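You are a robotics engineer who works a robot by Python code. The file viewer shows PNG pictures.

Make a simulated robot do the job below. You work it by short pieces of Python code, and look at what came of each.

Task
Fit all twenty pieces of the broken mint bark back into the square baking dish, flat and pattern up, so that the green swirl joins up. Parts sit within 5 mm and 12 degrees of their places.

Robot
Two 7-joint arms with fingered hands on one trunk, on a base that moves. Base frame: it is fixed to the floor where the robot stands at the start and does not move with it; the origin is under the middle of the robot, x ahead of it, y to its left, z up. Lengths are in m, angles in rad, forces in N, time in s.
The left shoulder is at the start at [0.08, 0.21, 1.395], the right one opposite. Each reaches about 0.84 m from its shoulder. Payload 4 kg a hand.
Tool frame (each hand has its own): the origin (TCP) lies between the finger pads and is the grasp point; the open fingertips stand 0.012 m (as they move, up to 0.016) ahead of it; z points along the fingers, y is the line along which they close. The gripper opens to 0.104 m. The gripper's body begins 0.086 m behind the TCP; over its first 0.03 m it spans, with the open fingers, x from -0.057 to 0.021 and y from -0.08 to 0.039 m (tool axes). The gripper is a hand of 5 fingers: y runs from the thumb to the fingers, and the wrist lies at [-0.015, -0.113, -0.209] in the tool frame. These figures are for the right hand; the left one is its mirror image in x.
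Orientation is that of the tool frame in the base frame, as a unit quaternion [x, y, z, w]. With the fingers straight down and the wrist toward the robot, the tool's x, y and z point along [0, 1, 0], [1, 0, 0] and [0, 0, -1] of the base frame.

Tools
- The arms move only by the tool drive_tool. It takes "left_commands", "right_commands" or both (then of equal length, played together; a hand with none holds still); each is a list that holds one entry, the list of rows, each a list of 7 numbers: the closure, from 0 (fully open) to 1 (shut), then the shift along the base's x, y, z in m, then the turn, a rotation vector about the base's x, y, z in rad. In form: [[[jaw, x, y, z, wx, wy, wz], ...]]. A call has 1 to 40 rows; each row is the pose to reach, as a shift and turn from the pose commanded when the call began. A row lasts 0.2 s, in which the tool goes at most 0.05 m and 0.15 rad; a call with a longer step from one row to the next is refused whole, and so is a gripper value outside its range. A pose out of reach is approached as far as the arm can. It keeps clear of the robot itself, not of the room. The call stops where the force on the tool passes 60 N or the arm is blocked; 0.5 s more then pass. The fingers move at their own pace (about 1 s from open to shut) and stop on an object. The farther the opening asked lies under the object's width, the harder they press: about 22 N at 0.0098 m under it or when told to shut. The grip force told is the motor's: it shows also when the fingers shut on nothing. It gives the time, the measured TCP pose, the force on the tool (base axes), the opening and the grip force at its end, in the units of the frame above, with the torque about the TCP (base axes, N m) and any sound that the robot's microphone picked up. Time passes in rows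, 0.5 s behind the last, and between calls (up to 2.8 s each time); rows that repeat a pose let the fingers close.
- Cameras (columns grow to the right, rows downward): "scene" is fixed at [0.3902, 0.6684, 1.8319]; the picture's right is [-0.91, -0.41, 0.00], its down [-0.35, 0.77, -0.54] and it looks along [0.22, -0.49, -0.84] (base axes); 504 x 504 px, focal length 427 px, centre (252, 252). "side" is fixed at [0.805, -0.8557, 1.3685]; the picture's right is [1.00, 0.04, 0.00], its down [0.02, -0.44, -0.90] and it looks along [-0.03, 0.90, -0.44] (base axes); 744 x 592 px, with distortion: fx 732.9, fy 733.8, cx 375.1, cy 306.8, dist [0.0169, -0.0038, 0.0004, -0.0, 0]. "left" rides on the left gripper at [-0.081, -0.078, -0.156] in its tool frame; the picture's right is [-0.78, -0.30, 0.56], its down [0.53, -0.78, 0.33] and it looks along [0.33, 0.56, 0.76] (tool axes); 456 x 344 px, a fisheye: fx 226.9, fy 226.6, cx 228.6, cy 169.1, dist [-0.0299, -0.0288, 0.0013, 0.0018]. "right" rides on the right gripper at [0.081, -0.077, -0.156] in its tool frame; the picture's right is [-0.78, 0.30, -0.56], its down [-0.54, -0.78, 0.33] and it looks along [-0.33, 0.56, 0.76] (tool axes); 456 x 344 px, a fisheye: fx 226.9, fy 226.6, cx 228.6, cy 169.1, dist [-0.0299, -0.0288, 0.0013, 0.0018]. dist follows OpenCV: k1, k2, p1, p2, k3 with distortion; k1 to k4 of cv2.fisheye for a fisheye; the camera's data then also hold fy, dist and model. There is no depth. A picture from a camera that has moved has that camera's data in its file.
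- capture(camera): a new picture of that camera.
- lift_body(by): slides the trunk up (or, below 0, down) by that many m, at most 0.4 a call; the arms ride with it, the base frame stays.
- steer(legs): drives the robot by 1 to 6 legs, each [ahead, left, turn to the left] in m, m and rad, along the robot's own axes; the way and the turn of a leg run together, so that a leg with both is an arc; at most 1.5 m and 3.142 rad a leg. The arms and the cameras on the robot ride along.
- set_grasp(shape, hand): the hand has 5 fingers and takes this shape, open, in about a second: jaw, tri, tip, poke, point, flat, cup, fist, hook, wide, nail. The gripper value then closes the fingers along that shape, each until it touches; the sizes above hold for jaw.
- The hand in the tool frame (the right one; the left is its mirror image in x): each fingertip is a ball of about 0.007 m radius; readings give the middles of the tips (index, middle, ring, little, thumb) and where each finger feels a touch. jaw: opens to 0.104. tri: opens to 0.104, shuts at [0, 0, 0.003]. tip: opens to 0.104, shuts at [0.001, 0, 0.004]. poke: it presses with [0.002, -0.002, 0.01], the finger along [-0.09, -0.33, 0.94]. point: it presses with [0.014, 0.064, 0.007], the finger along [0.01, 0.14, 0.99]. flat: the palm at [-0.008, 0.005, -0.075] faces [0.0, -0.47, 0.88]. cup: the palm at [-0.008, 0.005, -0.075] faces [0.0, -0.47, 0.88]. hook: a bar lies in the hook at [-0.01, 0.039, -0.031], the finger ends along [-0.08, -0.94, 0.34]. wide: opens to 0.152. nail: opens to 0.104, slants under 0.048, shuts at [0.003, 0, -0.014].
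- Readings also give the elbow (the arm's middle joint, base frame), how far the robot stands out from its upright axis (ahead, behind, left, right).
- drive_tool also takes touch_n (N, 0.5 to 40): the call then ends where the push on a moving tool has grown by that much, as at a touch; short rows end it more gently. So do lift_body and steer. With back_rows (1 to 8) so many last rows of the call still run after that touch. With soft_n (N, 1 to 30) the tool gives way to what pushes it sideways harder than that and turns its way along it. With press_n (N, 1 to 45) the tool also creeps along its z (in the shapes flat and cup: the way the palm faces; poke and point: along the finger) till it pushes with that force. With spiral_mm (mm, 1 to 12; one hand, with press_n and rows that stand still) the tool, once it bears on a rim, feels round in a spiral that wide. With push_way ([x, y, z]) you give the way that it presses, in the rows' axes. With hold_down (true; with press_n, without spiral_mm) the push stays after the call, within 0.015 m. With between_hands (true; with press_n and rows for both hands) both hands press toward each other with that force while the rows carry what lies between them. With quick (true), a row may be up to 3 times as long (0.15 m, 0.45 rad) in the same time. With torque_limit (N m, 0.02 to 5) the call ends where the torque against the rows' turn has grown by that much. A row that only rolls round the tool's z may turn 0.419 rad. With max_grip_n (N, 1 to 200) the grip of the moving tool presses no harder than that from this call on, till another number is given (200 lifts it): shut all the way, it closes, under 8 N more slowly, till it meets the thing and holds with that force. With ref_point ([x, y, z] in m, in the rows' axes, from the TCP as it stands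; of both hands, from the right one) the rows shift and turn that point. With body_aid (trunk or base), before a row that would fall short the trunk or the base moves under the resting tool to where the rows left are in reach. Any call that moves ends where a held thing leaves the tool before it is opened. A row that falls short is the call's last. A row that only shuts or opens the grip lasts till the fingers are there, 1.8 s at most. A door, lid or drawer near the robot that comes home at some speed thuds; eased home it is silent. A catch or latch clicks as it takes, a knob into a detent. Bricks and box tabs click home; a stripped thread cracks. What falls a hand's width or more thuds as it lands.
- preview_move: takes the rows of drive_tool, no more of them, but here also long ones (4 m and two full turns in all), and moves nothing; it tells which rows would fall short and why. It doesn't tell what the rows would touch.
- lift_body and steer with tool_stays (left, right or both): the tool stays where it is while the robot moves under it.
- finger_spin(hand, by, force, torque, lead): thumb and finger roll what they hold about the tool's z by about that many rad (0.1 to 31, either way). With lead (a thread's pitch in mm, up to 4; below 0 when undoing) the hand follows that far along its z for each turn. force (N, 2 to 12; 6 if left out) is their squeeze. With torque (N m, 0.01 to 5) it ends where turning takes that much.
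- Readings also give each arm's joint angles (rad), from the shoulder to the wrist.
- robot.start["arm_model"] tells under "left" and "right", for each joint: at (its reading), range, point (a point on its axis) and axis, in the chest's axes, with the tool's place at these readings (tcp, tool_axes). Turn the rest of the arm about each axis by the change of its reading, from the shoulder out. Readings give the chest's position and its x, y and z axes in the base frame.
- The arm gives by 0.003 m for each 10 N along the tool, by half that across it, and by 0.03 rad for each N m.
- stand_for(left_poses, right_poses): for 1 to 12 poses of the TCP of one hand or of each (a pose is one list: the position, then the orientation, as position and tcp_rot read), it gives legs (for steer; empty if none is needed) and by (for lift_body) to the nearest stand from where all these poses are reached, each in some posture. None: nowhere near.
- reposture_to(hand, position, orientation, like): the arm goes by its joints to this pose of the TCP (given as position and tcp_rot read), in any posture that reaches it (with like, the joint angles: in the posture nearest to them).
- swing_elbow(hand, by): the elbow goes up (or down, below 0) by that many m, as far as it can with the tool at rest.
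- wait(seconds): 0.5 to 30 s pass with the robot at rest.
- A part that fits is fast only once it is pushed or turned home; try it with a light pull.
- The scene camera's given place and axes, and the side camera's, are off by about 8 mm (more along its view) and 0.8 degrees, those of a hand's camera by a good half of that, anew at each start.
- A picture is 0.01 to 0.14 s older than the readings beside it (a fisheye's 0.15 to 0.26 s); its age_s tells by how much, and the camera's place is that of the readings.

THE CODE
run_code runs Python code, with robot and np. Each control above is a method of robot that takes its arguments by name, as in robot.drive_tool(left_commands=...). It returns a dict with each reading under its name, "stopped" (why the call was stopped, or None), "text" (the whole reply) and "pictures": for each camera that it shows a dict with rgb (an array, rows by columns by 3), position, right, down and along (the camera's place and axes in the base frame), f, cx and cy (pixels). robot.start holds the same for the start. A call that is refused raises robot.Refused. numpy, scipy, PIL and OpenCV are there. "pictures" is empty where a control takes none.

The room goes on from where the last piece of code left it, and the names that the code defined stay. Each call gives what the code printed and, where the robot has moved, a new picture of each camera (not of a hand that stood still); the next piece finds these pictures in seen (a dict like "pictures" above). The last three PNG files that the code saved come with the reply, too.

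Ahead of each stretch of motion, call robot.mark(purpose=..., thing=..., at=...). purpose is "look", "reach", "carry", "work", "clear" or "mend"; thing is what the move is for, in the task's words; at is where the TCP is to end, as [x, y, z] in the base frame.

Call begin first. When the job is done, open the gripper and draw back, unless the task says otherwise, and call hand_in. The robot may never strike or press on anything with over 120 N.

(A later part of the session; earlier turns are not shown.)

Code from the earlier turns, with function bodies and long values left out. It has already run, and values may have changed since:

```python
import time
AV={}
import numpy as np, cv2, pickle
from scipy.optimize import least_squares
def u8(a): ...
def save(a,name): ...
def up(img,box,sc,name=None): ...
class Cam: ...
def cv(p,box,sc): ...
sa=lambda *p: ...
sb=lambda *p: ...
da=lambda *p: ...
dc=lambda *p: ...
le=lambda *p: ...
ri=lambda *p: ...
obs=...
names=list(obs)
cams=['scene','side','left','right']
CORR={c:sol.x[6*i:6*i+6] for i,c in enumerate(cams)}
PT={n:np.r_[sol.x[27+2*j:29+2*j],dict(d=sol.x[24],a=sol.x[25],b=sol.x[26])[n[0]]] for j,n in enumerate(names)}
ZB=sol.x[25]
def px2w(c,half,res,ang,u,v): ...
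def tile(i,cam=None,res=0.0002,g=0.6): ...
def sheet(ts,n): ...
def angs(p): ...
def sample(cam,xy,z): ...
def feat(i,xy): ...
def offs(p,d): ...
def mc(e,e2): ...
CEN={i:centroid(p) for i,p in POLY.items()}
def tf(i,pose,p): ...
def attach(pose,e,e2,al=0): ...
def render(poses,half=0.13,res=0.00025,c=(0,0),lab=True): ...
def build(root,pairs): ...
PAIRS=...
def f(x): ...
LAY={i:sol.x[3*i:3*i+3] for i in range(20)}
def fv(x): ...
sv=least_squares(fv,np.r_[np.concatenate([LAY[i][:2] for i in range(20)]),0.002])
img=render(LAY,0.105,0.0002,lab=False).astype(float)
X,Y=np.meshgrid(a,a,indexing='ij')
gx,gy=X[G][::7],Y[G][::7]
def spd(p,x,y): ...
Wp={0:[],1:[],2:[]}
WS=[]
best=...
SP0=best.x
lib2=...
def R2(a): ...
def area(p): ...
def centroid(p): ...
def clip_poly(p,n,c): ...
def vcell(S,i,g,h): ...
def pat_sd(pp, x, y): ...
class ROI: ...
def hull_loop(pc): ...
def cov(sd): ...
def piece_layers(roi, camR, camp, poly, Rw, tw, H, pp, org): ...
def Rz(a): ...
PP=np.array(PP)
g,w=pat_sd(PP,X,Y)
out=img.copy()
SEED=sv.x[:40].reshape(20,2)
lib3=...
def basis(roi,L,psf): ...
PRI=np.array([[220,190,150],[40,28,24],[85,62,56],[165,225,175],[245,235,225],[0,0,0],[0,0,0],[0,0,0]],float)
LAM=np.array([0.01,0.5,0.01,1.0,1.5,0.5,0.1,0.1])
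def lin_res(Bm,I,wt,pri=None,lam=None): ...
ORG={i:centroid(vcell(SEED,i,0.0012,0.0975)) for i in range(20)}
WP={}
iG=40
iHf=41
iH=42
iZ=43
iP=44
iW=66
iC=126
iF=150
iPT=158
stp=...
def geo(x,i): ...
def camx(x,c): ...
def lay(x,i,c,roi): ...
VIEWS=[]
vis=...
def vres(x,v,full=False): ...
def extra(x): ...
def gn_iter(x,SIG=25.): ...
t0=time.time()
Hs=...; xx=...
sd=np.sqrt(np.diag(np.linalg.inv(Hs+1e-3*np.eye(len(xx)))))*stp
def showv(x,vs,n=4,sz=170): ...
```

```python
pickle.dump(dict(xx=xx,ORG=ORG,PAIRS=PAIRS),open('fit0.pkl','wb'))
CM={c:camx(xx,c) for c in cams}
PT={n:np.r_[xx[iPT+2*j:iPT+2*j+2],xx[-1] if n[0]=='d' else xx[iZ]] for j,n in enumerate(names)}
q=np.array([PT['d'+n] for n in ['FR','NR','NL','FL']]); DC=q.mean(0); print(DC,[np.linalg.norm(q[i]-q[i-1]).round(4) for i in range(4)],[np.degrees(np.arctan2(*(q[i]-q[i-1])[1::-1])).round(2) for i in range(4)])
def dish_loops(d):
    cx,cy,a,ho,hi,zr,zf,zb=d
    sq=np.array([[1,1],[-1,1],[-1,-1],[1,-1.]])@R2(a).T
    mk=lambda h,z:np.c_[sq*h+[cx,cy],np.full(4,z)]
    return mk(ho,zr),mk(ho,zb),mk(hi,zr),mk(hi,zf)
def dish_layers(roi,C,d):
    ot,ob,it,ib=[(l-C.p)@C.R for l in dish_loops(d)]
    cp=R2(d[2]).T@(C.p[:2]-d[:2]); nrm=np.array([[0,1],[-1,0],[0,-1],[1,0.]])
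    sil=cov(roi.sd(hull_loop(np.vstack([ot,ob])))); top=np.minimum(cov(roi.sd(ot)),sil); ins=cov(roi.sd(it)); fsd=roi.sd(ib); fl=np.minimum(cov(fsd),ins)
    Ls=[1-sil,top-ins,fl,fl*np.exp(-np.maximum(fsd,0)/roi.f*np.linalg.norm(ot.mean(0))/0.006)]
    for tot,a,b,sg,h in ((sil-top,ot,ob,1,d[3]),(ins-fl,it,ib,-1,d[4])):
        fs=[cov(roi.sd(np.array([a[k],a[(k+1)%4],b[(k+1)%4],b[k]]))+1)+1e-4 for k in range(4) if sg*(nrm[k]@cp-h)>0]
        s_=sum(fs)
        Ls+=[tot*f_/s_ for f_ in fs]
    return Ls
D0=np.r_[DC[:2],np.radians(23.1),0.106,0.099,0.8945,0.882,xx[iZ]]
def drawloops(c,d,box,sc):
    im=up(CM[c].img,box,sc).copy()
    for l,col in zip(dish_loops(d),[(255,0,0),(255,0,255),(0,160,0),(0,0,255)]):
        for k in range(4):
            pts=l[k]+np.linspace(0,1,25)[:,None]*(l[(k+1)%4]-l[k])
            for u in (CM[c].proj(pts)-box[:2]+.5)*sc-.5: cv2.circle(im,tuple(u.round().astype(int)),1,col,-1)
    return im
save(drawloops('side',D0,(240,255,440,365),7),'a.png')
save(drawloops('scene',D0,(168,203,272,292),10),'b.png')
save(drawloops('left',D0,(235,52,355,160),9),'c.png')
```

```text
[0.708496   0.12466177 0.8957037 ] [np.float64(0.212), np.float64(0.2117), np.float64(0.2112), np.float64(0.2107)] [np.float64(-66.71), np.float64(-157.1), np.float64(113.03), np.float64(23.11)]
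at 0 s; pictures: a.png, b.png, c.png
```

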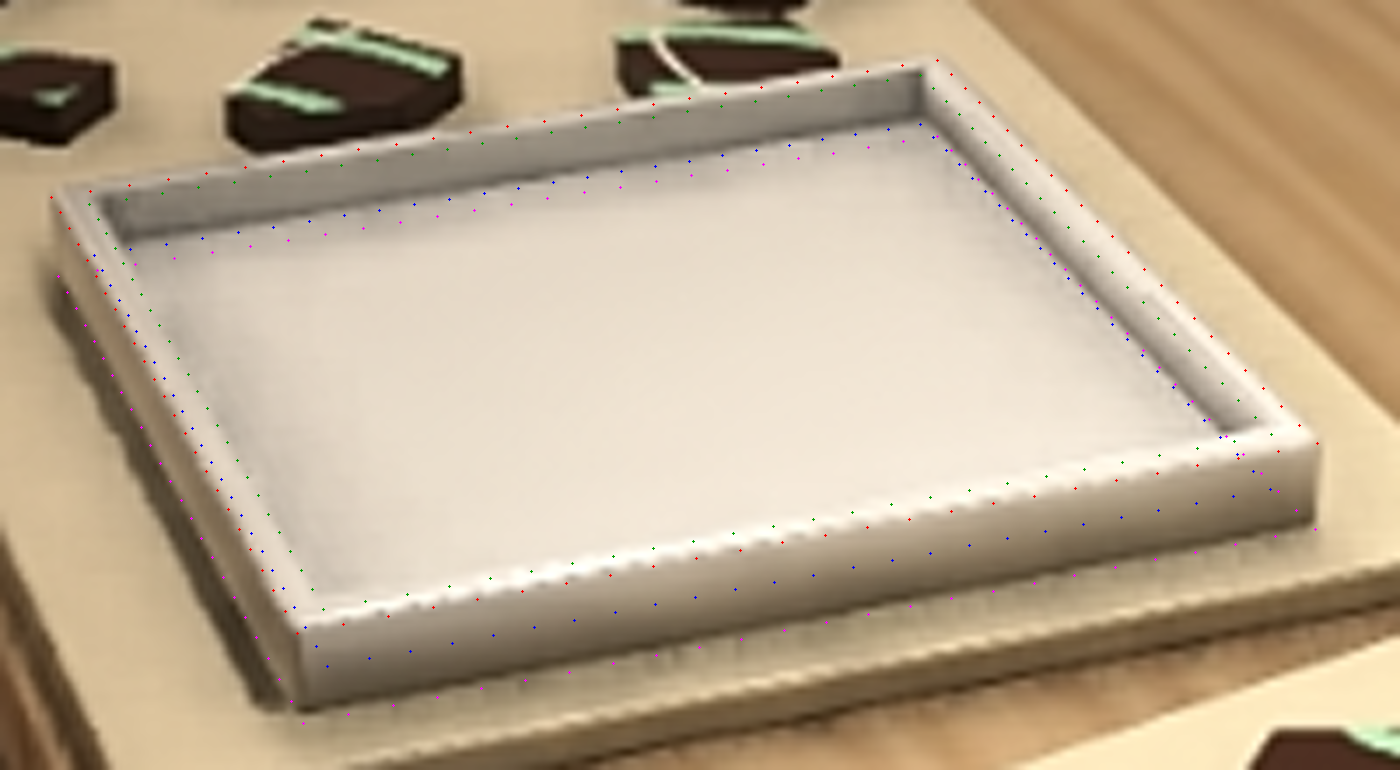

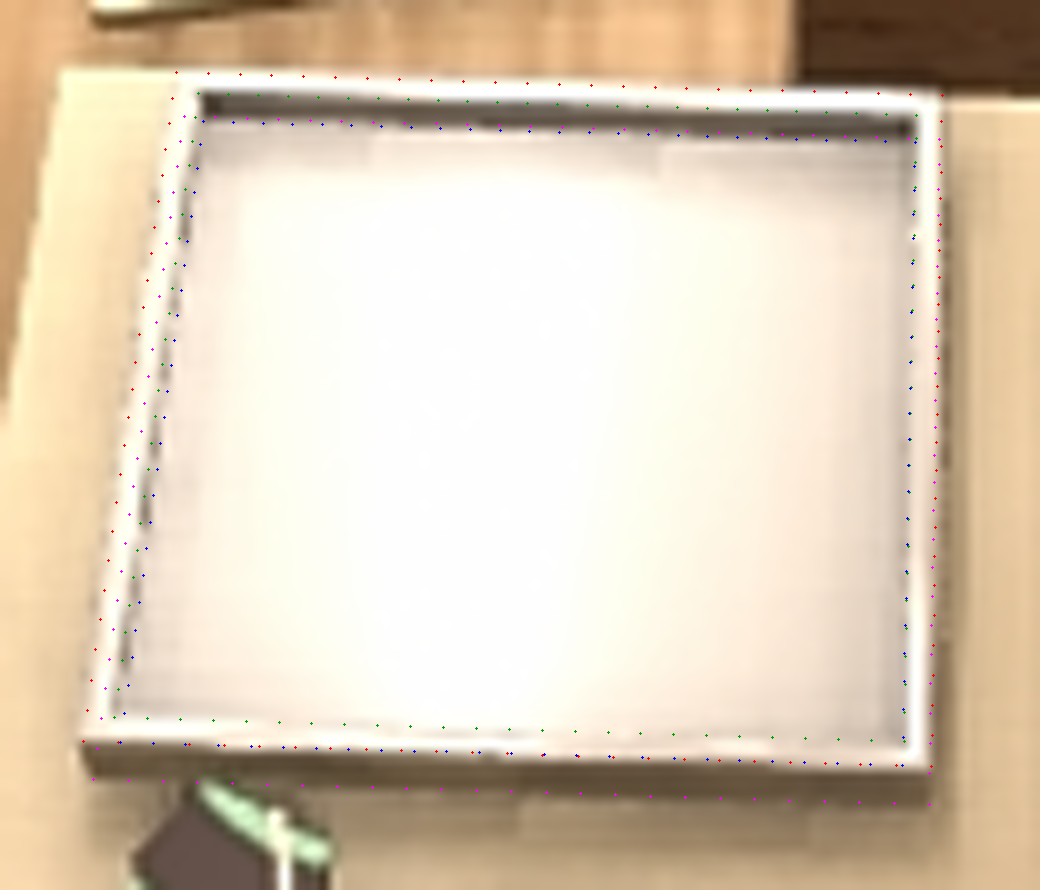

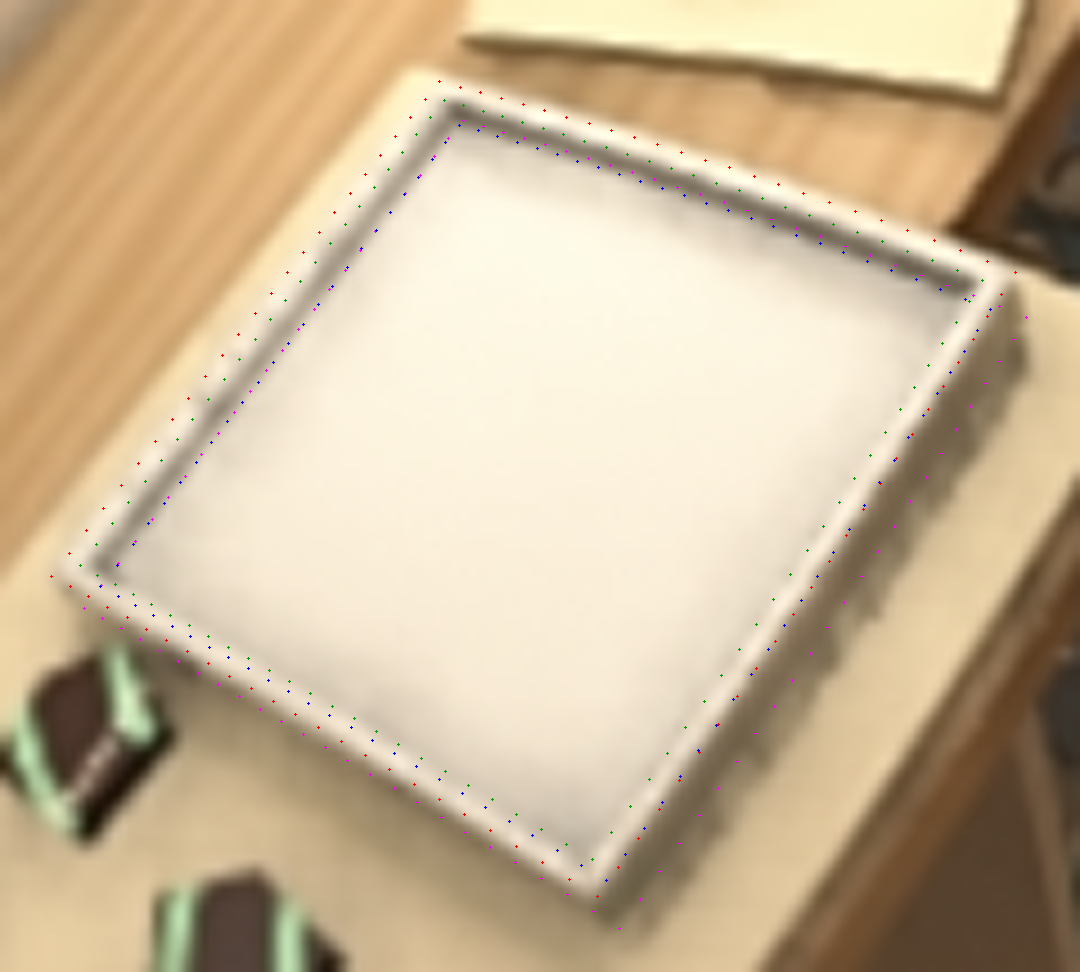

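```python
DV=[]
for c in cams:
    C=CM[c]; uv=C.proj(np.vstack(dish_loops(D0))); roi=ROI(C,np.r_[uv.min(0)-5,uv.max(0)+6],2)
    ot,ob,it,ib=[(l-C.p)@C.R for l in dish_loops(D0)]
    dn=lambda a:cv2.resize(a,(roi.w,roi.h),interpolation=cv2.INTER_AREA)
    m=(dn(roi.sd(hull_loop(np.vstack([ot,ob]))))>-5)&(dn(roi.sd(ib))<12)
    for j in (3,7,11): m&=dn(lay(xx,j,c,roi)[4])<-3
    DV.append((c,roi,m))
def fd(d):
    r=[]
    for c,roi,m in DV:
        k=cams.index(c); Ls=dish_layers(roi,CM[c],d)
        Bm=np.stack([roi.down(l.astype(np.float32),xx[iF+2*k:iF+2*k+2]) for l in Ls],-1)
        Bm=np.concatenate([Bm,Bm[...,:3]*roi.U[...,None],Bm[...,:3]*roi.V[...,None]],-1)[m]
        n_=Bm.shape[1]; r.append(lin_res(Bm,roi.img[m],np.ones(len(Bm)),np.zeros((n_,3)),np.full(n_,1e-3))[0].ravel())
    return np.concatenate(r)
def gn(fun,x,st,n=8,hub=15,verb=False):
    x=np.array(x,float); st=np.array(st,float)
    for it in range(n):
        r=fun(x); w=1/np.sqrt(1+(r/hub)**2)
        J=np.array([(fun(x+st*np.eye(len(x))[k])-r) for k in range(len(x))]).T*w[:,None]
        d=-np.linalg.solve(J.T@J+1e-3*np.eye(len(x)),J.T@(r*w)); x=x+d*st
        if verb: print(x.round(4),np.sqrt((r**2).mean()).round(2))
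        if np.abs(d).max()<0.1: break
    return x
D1=gn(fd,D0,[2e-4,2e-4,2e-3]+[2e-4]*5,8,verb=True)
lib4=r'''
class Arm:
    def __init__(s,m):
        s.q0=np.array(m['at']); s.rg=np.array(m['range']); s.pt=np.array(m['point']); ax=np.array(m['axis']); s.ax=ax/np.linalg.norm(ax,axis=1,keepdims=True)
        s.p0=np.array(m['tcp']); U,_,Vt=np.linalg.svd(np.array(m['tool_axes']).T); s.R0=U@Vt
        s.K=[np.array([[0,-a[2],a[1]],[a[2],0,-a[0]],[-a[1],a[0],0]]) for a in s.ax]; s.K2=[k@k for k in s.K]
    def fk(s,q):
        R=np.eye(3); t=np.zeros(3); P=np.zeros((7,3)); A=np.zeros((7,3))
        for k in range(7):
            P[k]=R@s.pt[k]+t; A[k]=R@s.ax[k]; d=q[k]-s.q0[k]
            Rk=np.eye(3)+np.sin(d)*s.K[k]+(1-np.cos(d))*s.K2[k]
            t=t+R@(s.pt[k]-Rk@s.pt[k]); R=R@Rk
        return R@s.p0+t,R@s.R0,P,A
    def ik(s,p,R,q,n=40,mar=0.08):
        q=np.array(q,float); lo=s.rg[:,0]+mar; hi=s.rg[:,1]-mar; mid=(lo+hi)/2; hw=(hi-lo)/2
        for it in range(n):
            p1,R1,P,A=s.fk(q); M=R@R1.T
            v=np.array([M[2,1]-M[1,2],M[0,2]-M[2,0],M[1,0]-M[0,1]])/2; sn=np.linalg.norm(v); an=np.arctan2(sn,(np.trace(M)-1)/2)
            e=np.r_[p-p1,0.3*v*an/(sn+1e-12)]
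            if np.abs(e).max()<5e-4 and it>2: return q,True
            J=np.vstack([np.cross(A,p1-P).T,0.3*A.T]); z=(q-mid)/hw
            W=1/(1+20*np.abs(z)**10); JW=J*W; Ji=JW.T@np.linalg.inv(JW@J.T+2e-4*np.eye(6))
            g=-0.15*z**5; dq=Ji@e+(g-Ji@(J@g))*(it<n-8); m=np.abs(dq).max()
            q=np.clip(q+dq*min(1,0.4/m),lo,hi)
        return q,np.abs(e).max()<1.5e-3
def Rtool(yaw):
    # fingers straight down; tool y (thumb to fingers) along heading yaw
    c,s_=np.cos(yaw),np.sin(yaw)
    return np.array([[-s_,c,0],[c,s_,0],[0,0,-1.]])
'''
open('lib4.py','w').write(lib4); exec(lib4)
ARM={h:Arm(robot.start['arm_model'][h]) for h in ('left','right')}
HD=np.radians(23.1)
uvw=lambda p:R2(HD).T@np.asarray(p)[:2]
print('dish',uvw(D1).round(3))
for i in range(20): print(i,uvw(xx[iW+3*i:iW+3*i+2]).round(3),end='; ')
def yawrange(h,p):
    out=[]
    q0,ok=ARM[h].ik(p,Rtool(0),ARM[h].q0,60)
    if not ok: return None
    for sg in (-1,1):
        q=q0; a=0
        while abs(a)<200:
            q,ok=ARM[h].ik(p,Rtool(np.radians(a+sg*10)),q,25)
            if not ok: break
            a+=sg*10
        out.append(a)
    return out
print()
for dz in (-0.51,-0.42):
  for fx in (0.35,0.42,0.5,0.58,0.66):
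    print(dz,fx,[yawrange('left',np.array([fx,y,dz])) for y in (-0.1,0,0.1,0.25,0.4,0.5)])
```

```text
[0.7086 0.1248 0.4017 0.1063 0.099  0.8946 0.8824 0.8745] 18.35
[0.7087 0.125  0.4008 0.1064 0.099  0.8947 0.8826 0.8743] 17.88
[0.7087 0.125  0.4004 0.1065 0.0991 0.8947 0.8827 0.8742] 17.74
[0.7088 0.1251 0.4002 0.1066 0.0991 0.8948 0.8827 0.8742] 17.69
[0.7088 0.1251 0.4001 0.1066 0.0991 0.8948 0.8827 0.8741] 17.68
[0.7088 0.1251 0.4001 0.1067 0.0991 0.8948 0.8827 0.8741] 17.68
[0.7088 0.1251 0.4    0.1067 0.0991 0.8948 0.8827 0.874 ] 17.69
[0.7088 0.1251 0.4    0.1067 0.0991 0.8949 0.8827 0.874 ] 17.69
dish [ 0.701 -0.163]
0 [0.799 0.298]; 1 [0.802 0.159]; 2 [0.801 0.058]; 3 [ 0.767 -0.021]; 4 [0.741 0.317]; 5 [0.701 0.244]; 6 [0.703 0.121]; 7 [0.676 0.007]; 8 [0.612 0.312]; 9 [0.608 0.21 ]; 10 [0.609 0.123]; 11 [0.608 0.033]; 12 [ 0.761 -0.384]; 13 [ 0.831 -0.433]; 14 [ 0.813 -0.509]; 15 [ 0.846 -0.595]; 16 [ 0.858 -0.652]; 17 [ 0.743 -0.482]; 18 [ 0.773 -0.603]; 19 [ 0.764 -0.67 ]; 
-0.51 0.35 [[-190, 110], [-200, 150], [-200, 180], [-200, 110], [-160, 200], [-120, 200]]
-0.51 0.42 [[-140, 70], [-200, 130], [-200, 160], [-190, 190], [-140, 200], [-70, 160]]
-0.51 0.5 [[-100, 50], [-120, 80], [-130, 120], [-120, 150], [-70, 140], [-40, 120]]
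-0.51 0.58 [[-60, 20], [-80, 50], [-80, 70], [-70, 100], [-40, 100], [-10, 80]]
-0.51 0.66 [None, [-30, 10], [-40, 40], [-30, 60], [0, 50], None]
-0.42 0.35 [[-200, 130], [-200, 160], [-200, 120], [-200, 110], [-180, 200], [-140, 200]]
-0.42 0.42 [[-170, 100], [-200, 150], [-200, 180], [-200, 200], [-160, 200], [-110, 200]]
-0.42 0.5 [[-130, 70], [-150, 110], [-190, 150], [-170, 180], [-110, 170], [-60, 150]]
-0.42 0.58 [[-90, 40], [-100, 70], [-110, 100], [-100, 120], [-60, 120], [-30, 110]]
-0.42 0.66 [[-40, 0], [-60, 40], [-70, 60], [-60, 80], [-30, 80], None]
at 0 s; pictures: none, as the robot has not moved
```

```python
print('shelf foot',uvw(CM['left'].onz(np.array([357.,176]),0)),'end panel',uvw(CM['side'].onz(np.array([232.,542]),0)),uvw(CM['side'].onz(np.array([330.,533]),0)))
print('shelf foot r',uvw(CM['right'].onz(np.array([95.,197]),0)),uvw(CM['right'].onz(np.array([240.,216]),0)))
print('base',[CM['scene'].onz(np.array(p,float),0.2)[:2].round(2) for p in [(338,385),(362,334),(405,319),(352,431),(412,465)]])
SEEDf=xx[:40].reshape(20,2); GAP=xx[iG]; HALF=xx[iHf]; H=0.012; PAT=xx[iP:iP+22].copy()
CELL={i:vcell(SEEDf,i,GAP,HALF) for i in range(20)}
WP={i:xx[iW+3*i:iW+3*i+3].copy() for i in range(20)}
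def ball_hit(p,x,side,r=0.007):
    # p in grasp frame (x lateral, y closing). ball at lateral x comes from side (+1/-1); returns y of its centre, normal, distance from the nearest corner
    best=None
    for k in range(len(p)):
        a,b=p[k],p[(k+1)%len(p)]; L=np.linalg.norm(b-a); t=(b-a)/L; n=np.array([t[1],-t[0]])
        if n[1]*side<0.05: continue
        y=(n@a+r-n[0]*x)/n[1]; s=(np.array([x,y])-a)@t
        if 0<=s<=L: best=(y,n,min(s,L-s),k)
    return best
def grasps(i,xs=(0.006,-0.011),xt=0.0):
    p0=CELL[i]-ORG[i]; out=[]
    for a in np.radians(np.arange(0,360,2.)):
        ey=np.array([np.cos(a),np.sin(a)]); ex=np.array([ey[1],-ey[0]]); p=np.c_[p0@ex,p0@ey]
        for o in np.arange(-0.008,0.0081,0.001):
            h=[ball_hit(p,o+xs[0],1),ball_hit(p,o+xs[1],1),ball_hit(p,o+xt,-1)]
            if any(v is None for v in h) or h[0][3]!=h[1][3]: continue
            an=[np.degrees(np.arctan2(v[1][0],abs(v[1][1]))) for v in h]; mg=min(v[2] for v in h)
            w=(h[0][0]+h[1][0])/2-h[2][0]-0.014
            cost=(an[0]/5)**2+(an[2]/10)**2+(o/0.004)**2+(max(0,0.005-mg)/0.0015)**2
            out.append((cost,np.degrees(a),o,w,an[0],an[2],mg,h[0][3],h[2][3]))
    out.sort(); res=[]
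    for g in out:
        if all((g[7],g[8])!=(r[7],r[8]) for r in res): res.append(g)
    return res
for i in range(20):
    print(i,' | '.join('c%.1f a%d o%d w%d th%d m%d'%(g[0],g[1],round(g[2]*1e3),g[3]*1e3,g[5]-g[4]*-1,g[6]*1e3) for g in grasps(i)[:5] if g[0]<12))
```

```text
shelf foot [ 0.65426755 -0.29367912] end panel [0.57466928 0.34670253] [0.81700539 0.28506997]
shelf foot r [ 0.65674677 -0.27949403] [ 0.65859228 -1.28511838]
base [array([0.25, 0.11]), array([ 0.23, -0.12]), array([ 0.09, -0.26]), array([0.16, 0.25]), array([-0.07,  0.27])]
0 c0.8 a178 o0 w39 th-10 m11 | c0.9 a352 o0 w39 th10 m6 | c1.5 a266 o0 w42 th-13 m6 | c1.5 a78 o0 w42 th13 m12
1 c4.7 a186 o0 w44 th-24 m7 | c4.9 a350 o1 w44 th24 m5 | c6.0 a108 o-3 w57 th-25 m5 | c6.2 a272 o3 w59 th25 m4 | c9.8 a38 o-5 w48 th-30 m4
2 c0.6 a74 o0 w47 th8 m5 | c0.6 a258 o0 w46 th-8 m13 | c3.7 a176 o-3 w53 th-19 m4 | c3.8 a186 o4 w53 th17 m4 | c5.5 a342 o5 w53 th19 m4
3 c0.9 a182 o0 w46 th10 m5 | c1.0 a8 o-1 w45 th-10 m5 | c2.6 a256 o0 w49 th17 m5 | c2.6 a86 o0 w48 th-17 m11
4 c0.3 a88 o0 w33 th-5 m7 | c0.6 a182 o1 w34 th8 m4 | c0.8 a6 o1 w34 th-8 m4 | c2.4 a262 o5 w33 th5 m4
5 c0.0 a180 o0 w47 th0 m6 | c0.0 a0 o0 w47 th0 m12 | c3.5 a86 o0 w49 th-20 m7 | c3.6 a252 o0 w50 th20 m4
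6 c0.4 a272 o0 w43 th6 m10 | c0.4 a96 o0 w43 th-6 m5 | c1.5 a358 o0 w46 th-13 m14 | c1.5 a170 o0 w46 th13 m10
7 c0.1 a10 o0 w42 th-3 m10 | c0.2 a188 o-1 w42 th3 m5 | c3.6 a264 o-1 w51 th-19 m4
8 c3.6 a84 o-1 w36 th-20 m4 | c4.4 a188 o4 w46 th17 m4 | c5.8 a250 o5 w35 th20 m4 | c6.0 a320 o4 w45 th5 m2
9 c0.9 a268 o0 w33 th-10 m9 | c0.9 a82 o0 w33 th10 m11 | c1.2 a180 o0 w43 th-12 m6 | c1.4 a352 o2 w43 th12 m5
10 c0.2 a184 o0 w35 th5 m5 | c1.5 a4 o4 w35 th-5 m4 | c3.5 a266 o0 w35 th-20 m8 | c3.9 a74 o1 w35 th20 m4
11 c0.0 a180 o0 w25 th2 m5 | c0.3 a2 o2 w25 th-2 m4 | c0.8 a268 o2 w32 th-7 m4 | c1.0 a84 o0 w32 th7 m3
12 c0.8 a256 o0 w43 th-9 m13 | c0.8 a70 o0 w43 th9 m5 | c1.0 a172 o0 w46 th11 m8 | c1.1 a358 o1 w45 th-11 m5
13 c0.6 a88 o0 w33 th-8 m15 | c0.6 a264 o0 w33 th8 m12 | c0.9 a2 o1 w44 th10 m5 | c1.8 a186 o3 w45 th-10 m4
14 c0.7 a168 o2 w55 th0 m4 | c1.3 a350 o0 w55 th0 m3 | c1.9 a76 o-3 w51 th-10 m4 | c8.0 a304 o5 w56 th18 m2 | c9.7 a288 o0 w50 th-34 m6
15 c0.4 a268 o0 w35 th-6 m15 | c0.4 a84 o0 w35 th6 m6 | c4.5 a4 o5 w55 th18 m4 | c9.8 a352 o-2 w53 th-34 m4 | c10.3 a154 o2 w54 th34 m3
16 c0.0 a88 o0 w37 th0 m12 | c0.0 a268 o0 w37 th0 m18 | c2.7 a356 o0 w57 th-18 m9 | c2.7 a166 o1 w57 th18 m5 | c10.9 a12 o7 w61 th23 m3
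17 c0.0 a0 o0 w54 th0 m10 | c0.1 a180 o1 w54 th0 m4 | c1.9 a258 o0 w44 th15 m9 | c2.0 a86 o0 w44 th-15 m16
18 c0.5 a90 o0 w41 th7 m12 | c0.5 a276 o0 w41 th-7 m9 | c1.0 a358 o-1 w59 th-10 m4 | c4.1 a170 o5 w59 th10 m3
19 c0.0 a88 o0 w40 th0 m7 | c0.0 a180 o0 w34 th1 m9 | c0.0 a2 o0 w34 th-1 m7 | c0.1 a268 o1 w40 th0 m5
at 0 s; pictures: none, as the robot has not moved
```

```python
tgt=R2(HD)@np.array([0.275,-0.17]); th=HD-0.003
leg=R2(-th/2-0.003)@(tgt-[-0.0016,0.0005])/(np.sin(th/2)/(th/2))
print(tgt,leg)
robot.mark(purpose='reach',thing='pieces of the mint bark',at=[float(v) for v in np.r_[tgt+R2(HD)@[0.398,0.249],1.09]])
r=robot.steer(legs=[[float(leg[0]),float(leg[1]),float(th)]]); print(r['text'])
r=robot.lift_body(by=-0.08)
r=robot.set_grasp(shape='tri',hand='left')
r=robot.set_grasp(shape='tri',hand='right'); print(r['text']); ST=r
```

```text
[ 0.31964822 -0.04847695] [ 0.30681101 -0.11351967]
t: 3.0
left_position: [0.59, 0.3364, 1.1702]
left_tcp_rot: [0.55, 0.835, -0.001, 0.0]
left_contact_force: [-0.7, -0.6, -0.7]
left_moment: [-0.02, 0.0, 0.03]
left_opening: 0.1035
left_grasp_force: 0.0
left_shape: jaw
left_fingertips: [[-0.006, 0.0581, 0.0026], [0.0116, 0.0588, 0.0044], [0.0287, 0.0604, -0.0004], [0.0429, 0.0569, -0.019], [0.0006, -0.059, 0.002]]
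left_joint angles: [0.454, 0.36, -0.216, 2.3, 0.232, -2.004, -0.058]
left_elbow: [0.367, 0.2435, 1.1087]
right_position: [0.8905, -0.036, 1.1515]
right_tcp_rot: [0.549, 0.836, 0.0, -0.001]
right_contact_force: [0.3, -0.7, 0.0]
right_moment: [0.04, -0.01, 0.03]
right_opening: 0.1035
right_grasp_force: 0.1
right_shape: jaw
right_fingertips: [[0.0059, 0.0584, 0.0033], [-0.0108, 0.059, 0.0035], [-0.0279, 0.0582, 0.0003], [-0.0438, 0.0568, -0.0191], [0.0005, -0.0588, 0.0024]]
right_joint angles: [0.234, 0.562, -0.222, 1.845, 0.122, -1.742, 0.058]
right_elbow: [0.6197, -0.1896, 1.1329]
trunk travel left (down, up): [-0.77, 0.07]
robot x, y, heading: [0.32, -0.0498, 0.406]
stands out: [0.602, 0.27, 0.31, 0.297]
chest position: [0.3269, -0.0466, 1.3955]
chest axes: [[0.9182, 0.3962, -0.0028], [-0.3962, 0.9182, 0.0001], [0.0026, 0.001, 1.0]]
t: 6.3
left_position: [0.5893, 0.3366, 1.0904]
left_tcp_rot: [0.55, 0.835, -0.001, 0.0]
left_contact_force: [0.1, -0.1, -0.2]
left_moment: [0.01, -0.04, -0.01]
left_opening: 0.1024
left_grasp_force: 0.0
left_shape: tri
left_fingertips: [[-0.0082, 0.0584, 0.0028], [0.0088, 0.0592, 0.0043], [0.0244, -0.0071, -0.0553], [0.0358, -0.0074, -0.0622], [-0.0004, -0.0597, 0.0025]]
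left_joint angles: [0.456, 0.36, -0.22, 2.299, 0.234, -2.002, -0.056]
left_elbow: [0.3674, 0.2447, 1.0275]
right_position: [0.8895, -0.0381, 1.0729]
right_tcp_rot: [0.549, 0.836, 0.0, -0.001]
right_contact_force: [0.0, 0.5, 0.3]
right_moment: [0.01, -0.01, 0.0]
right_opening: 0.1019
right_grasp_force: 0.0
right_shape: tri
right_fingertips: [[0.0078, 0.0574, 0.003], [-0.0089, 0.0597, 0.0041], [-0.0248, -0.0071, -0.0515], [-0.0364, -0.0087, -0.0563], [0.0005, -0.0588, 0.0024]]
right_joint angles: [0.234, 0.562, -0.222, 1.841, 0.122, -1.74, 0.058]
right_elbow: [0.6216, -0.1928, 1.0503]
trunk travel left (down, up): [-0.69, 0.15]
robot x, y, heading: [0.3199, -0.0498, 0.406]
stands out: [0.601, 0.27, 0.31, 0.298]
chest position: [0.3244, -0.0465, 1.3153]
chest axes: [[0.9182, 0.3962, -0.0022], [-0.3962, 0.9182, -0.0001], [0.002, 0.0009, 1.0]]
at 6 s; pictures: scene, right, left, side
```

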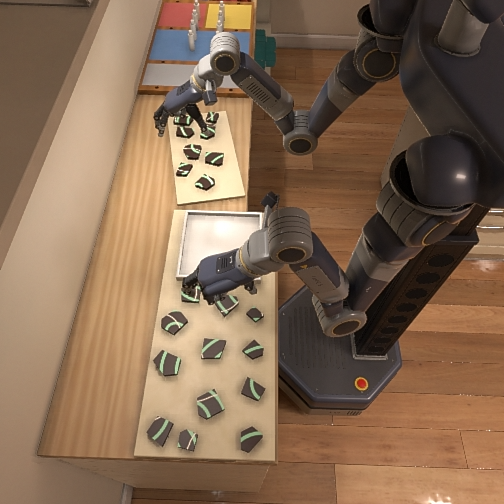

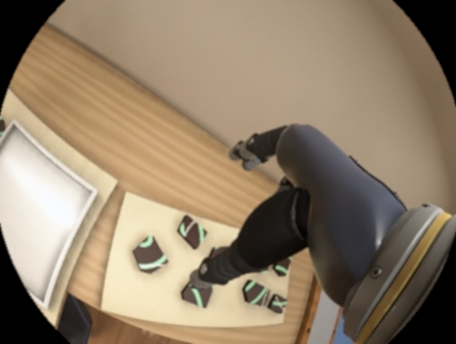

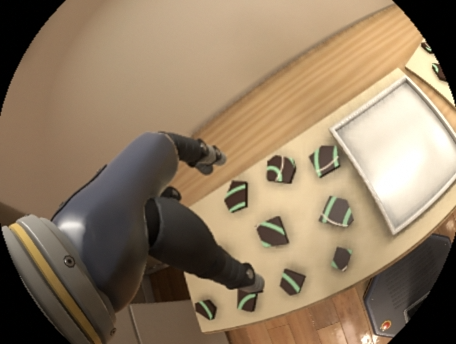

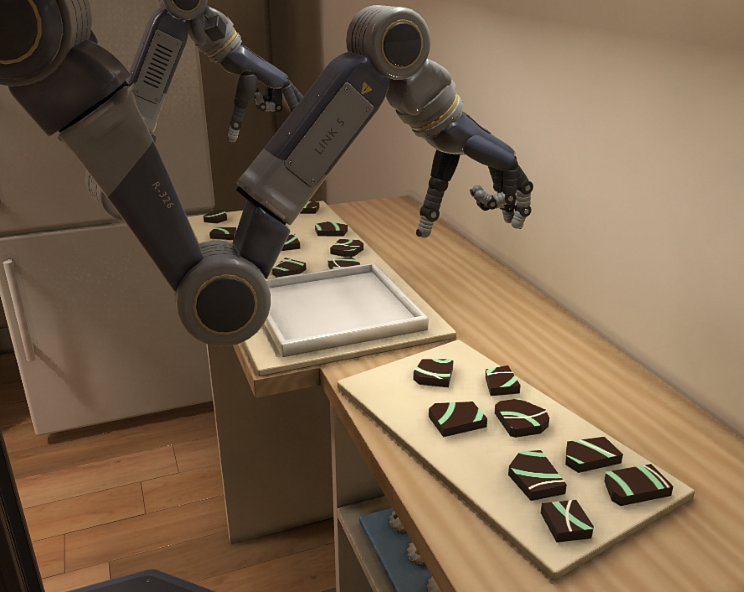

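```python
def grab(cam,n=3):
    ims=[]
    for k in range(n):
        p=robot.capture(camera=cam)['pictures'][cam]; ims.append(p['rgb'].astype(np.float32))
    d=dict(p); d['rgb']=np.mean(ims,0); d['name']=cam
    return d
S1={c:grab(c,4) for c in ('left','right')}
for c in S1: print({k:v for k,v in S1[c].items() if k in('position','right','down','along','age_s')})
def overlay(C,items,box,sc,g=0.7):
    im=up(255*(np.clip(C.img,0,255)/255)**g,box,sc).copy()
    for l,col in items:
        pts=np.vstack([l[k]+np.linspace(0,1,6)[:-1,None]*(l[(k+1)%len(l)]-l[k]) for k in range(len(l))])
        u=(C.proj(pts)-np.array(box[:2])+.5)*sc-.5
        cv2.polylines(im,[(u*16).round().astype(np.int32)],True,col,1,cv2.LINE_AA,4)
    return im
def toploop(i,R,t): return np.c_[CELL[i]-ORG[i],np.zeros(len(CELL[i]))]@R.T+t
items=[(toploop(i,Rz(WP[i][2]),np.r_[WP[i][:2],xx[iZ]+xx[iH]]),(255,0,0)) for i in range(20)]+[(l,(0,0,255)) for l in dish_loops(D1)[::2]]
save(overlay(Cam(S1['left'],xx[iC+12:iC+18]),items,(170,60,456,344),4),'a.png')
save(overlay(Cam(S1['right'],xx[iC+18:iC+24]),items,(0,100,320,344),4),'b.png')
```

```text
{'position': array([0.5495, 0.2294, 1.2472]), 'right': array([ 0.0332, -0.8309, -0.5554]), 'down': array([-0.9266,  0.1827, -0.3287]), 'along': array([ 0.3746,  0.5255, -0.7638]), 'age_s': 0.229}
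{'position': array([0.7864, 0.0075, 1.2279]), 'right': array([ 0.5797, -0.5966,  0.555 ]), 'down': array([-0.5031, -0.7978, -0.3322]), 'along': array([ 0.6409, -0.0867, -0.7627]), 'age_s': 0.195}
at 6 s; pictures: a.png, b.png
```

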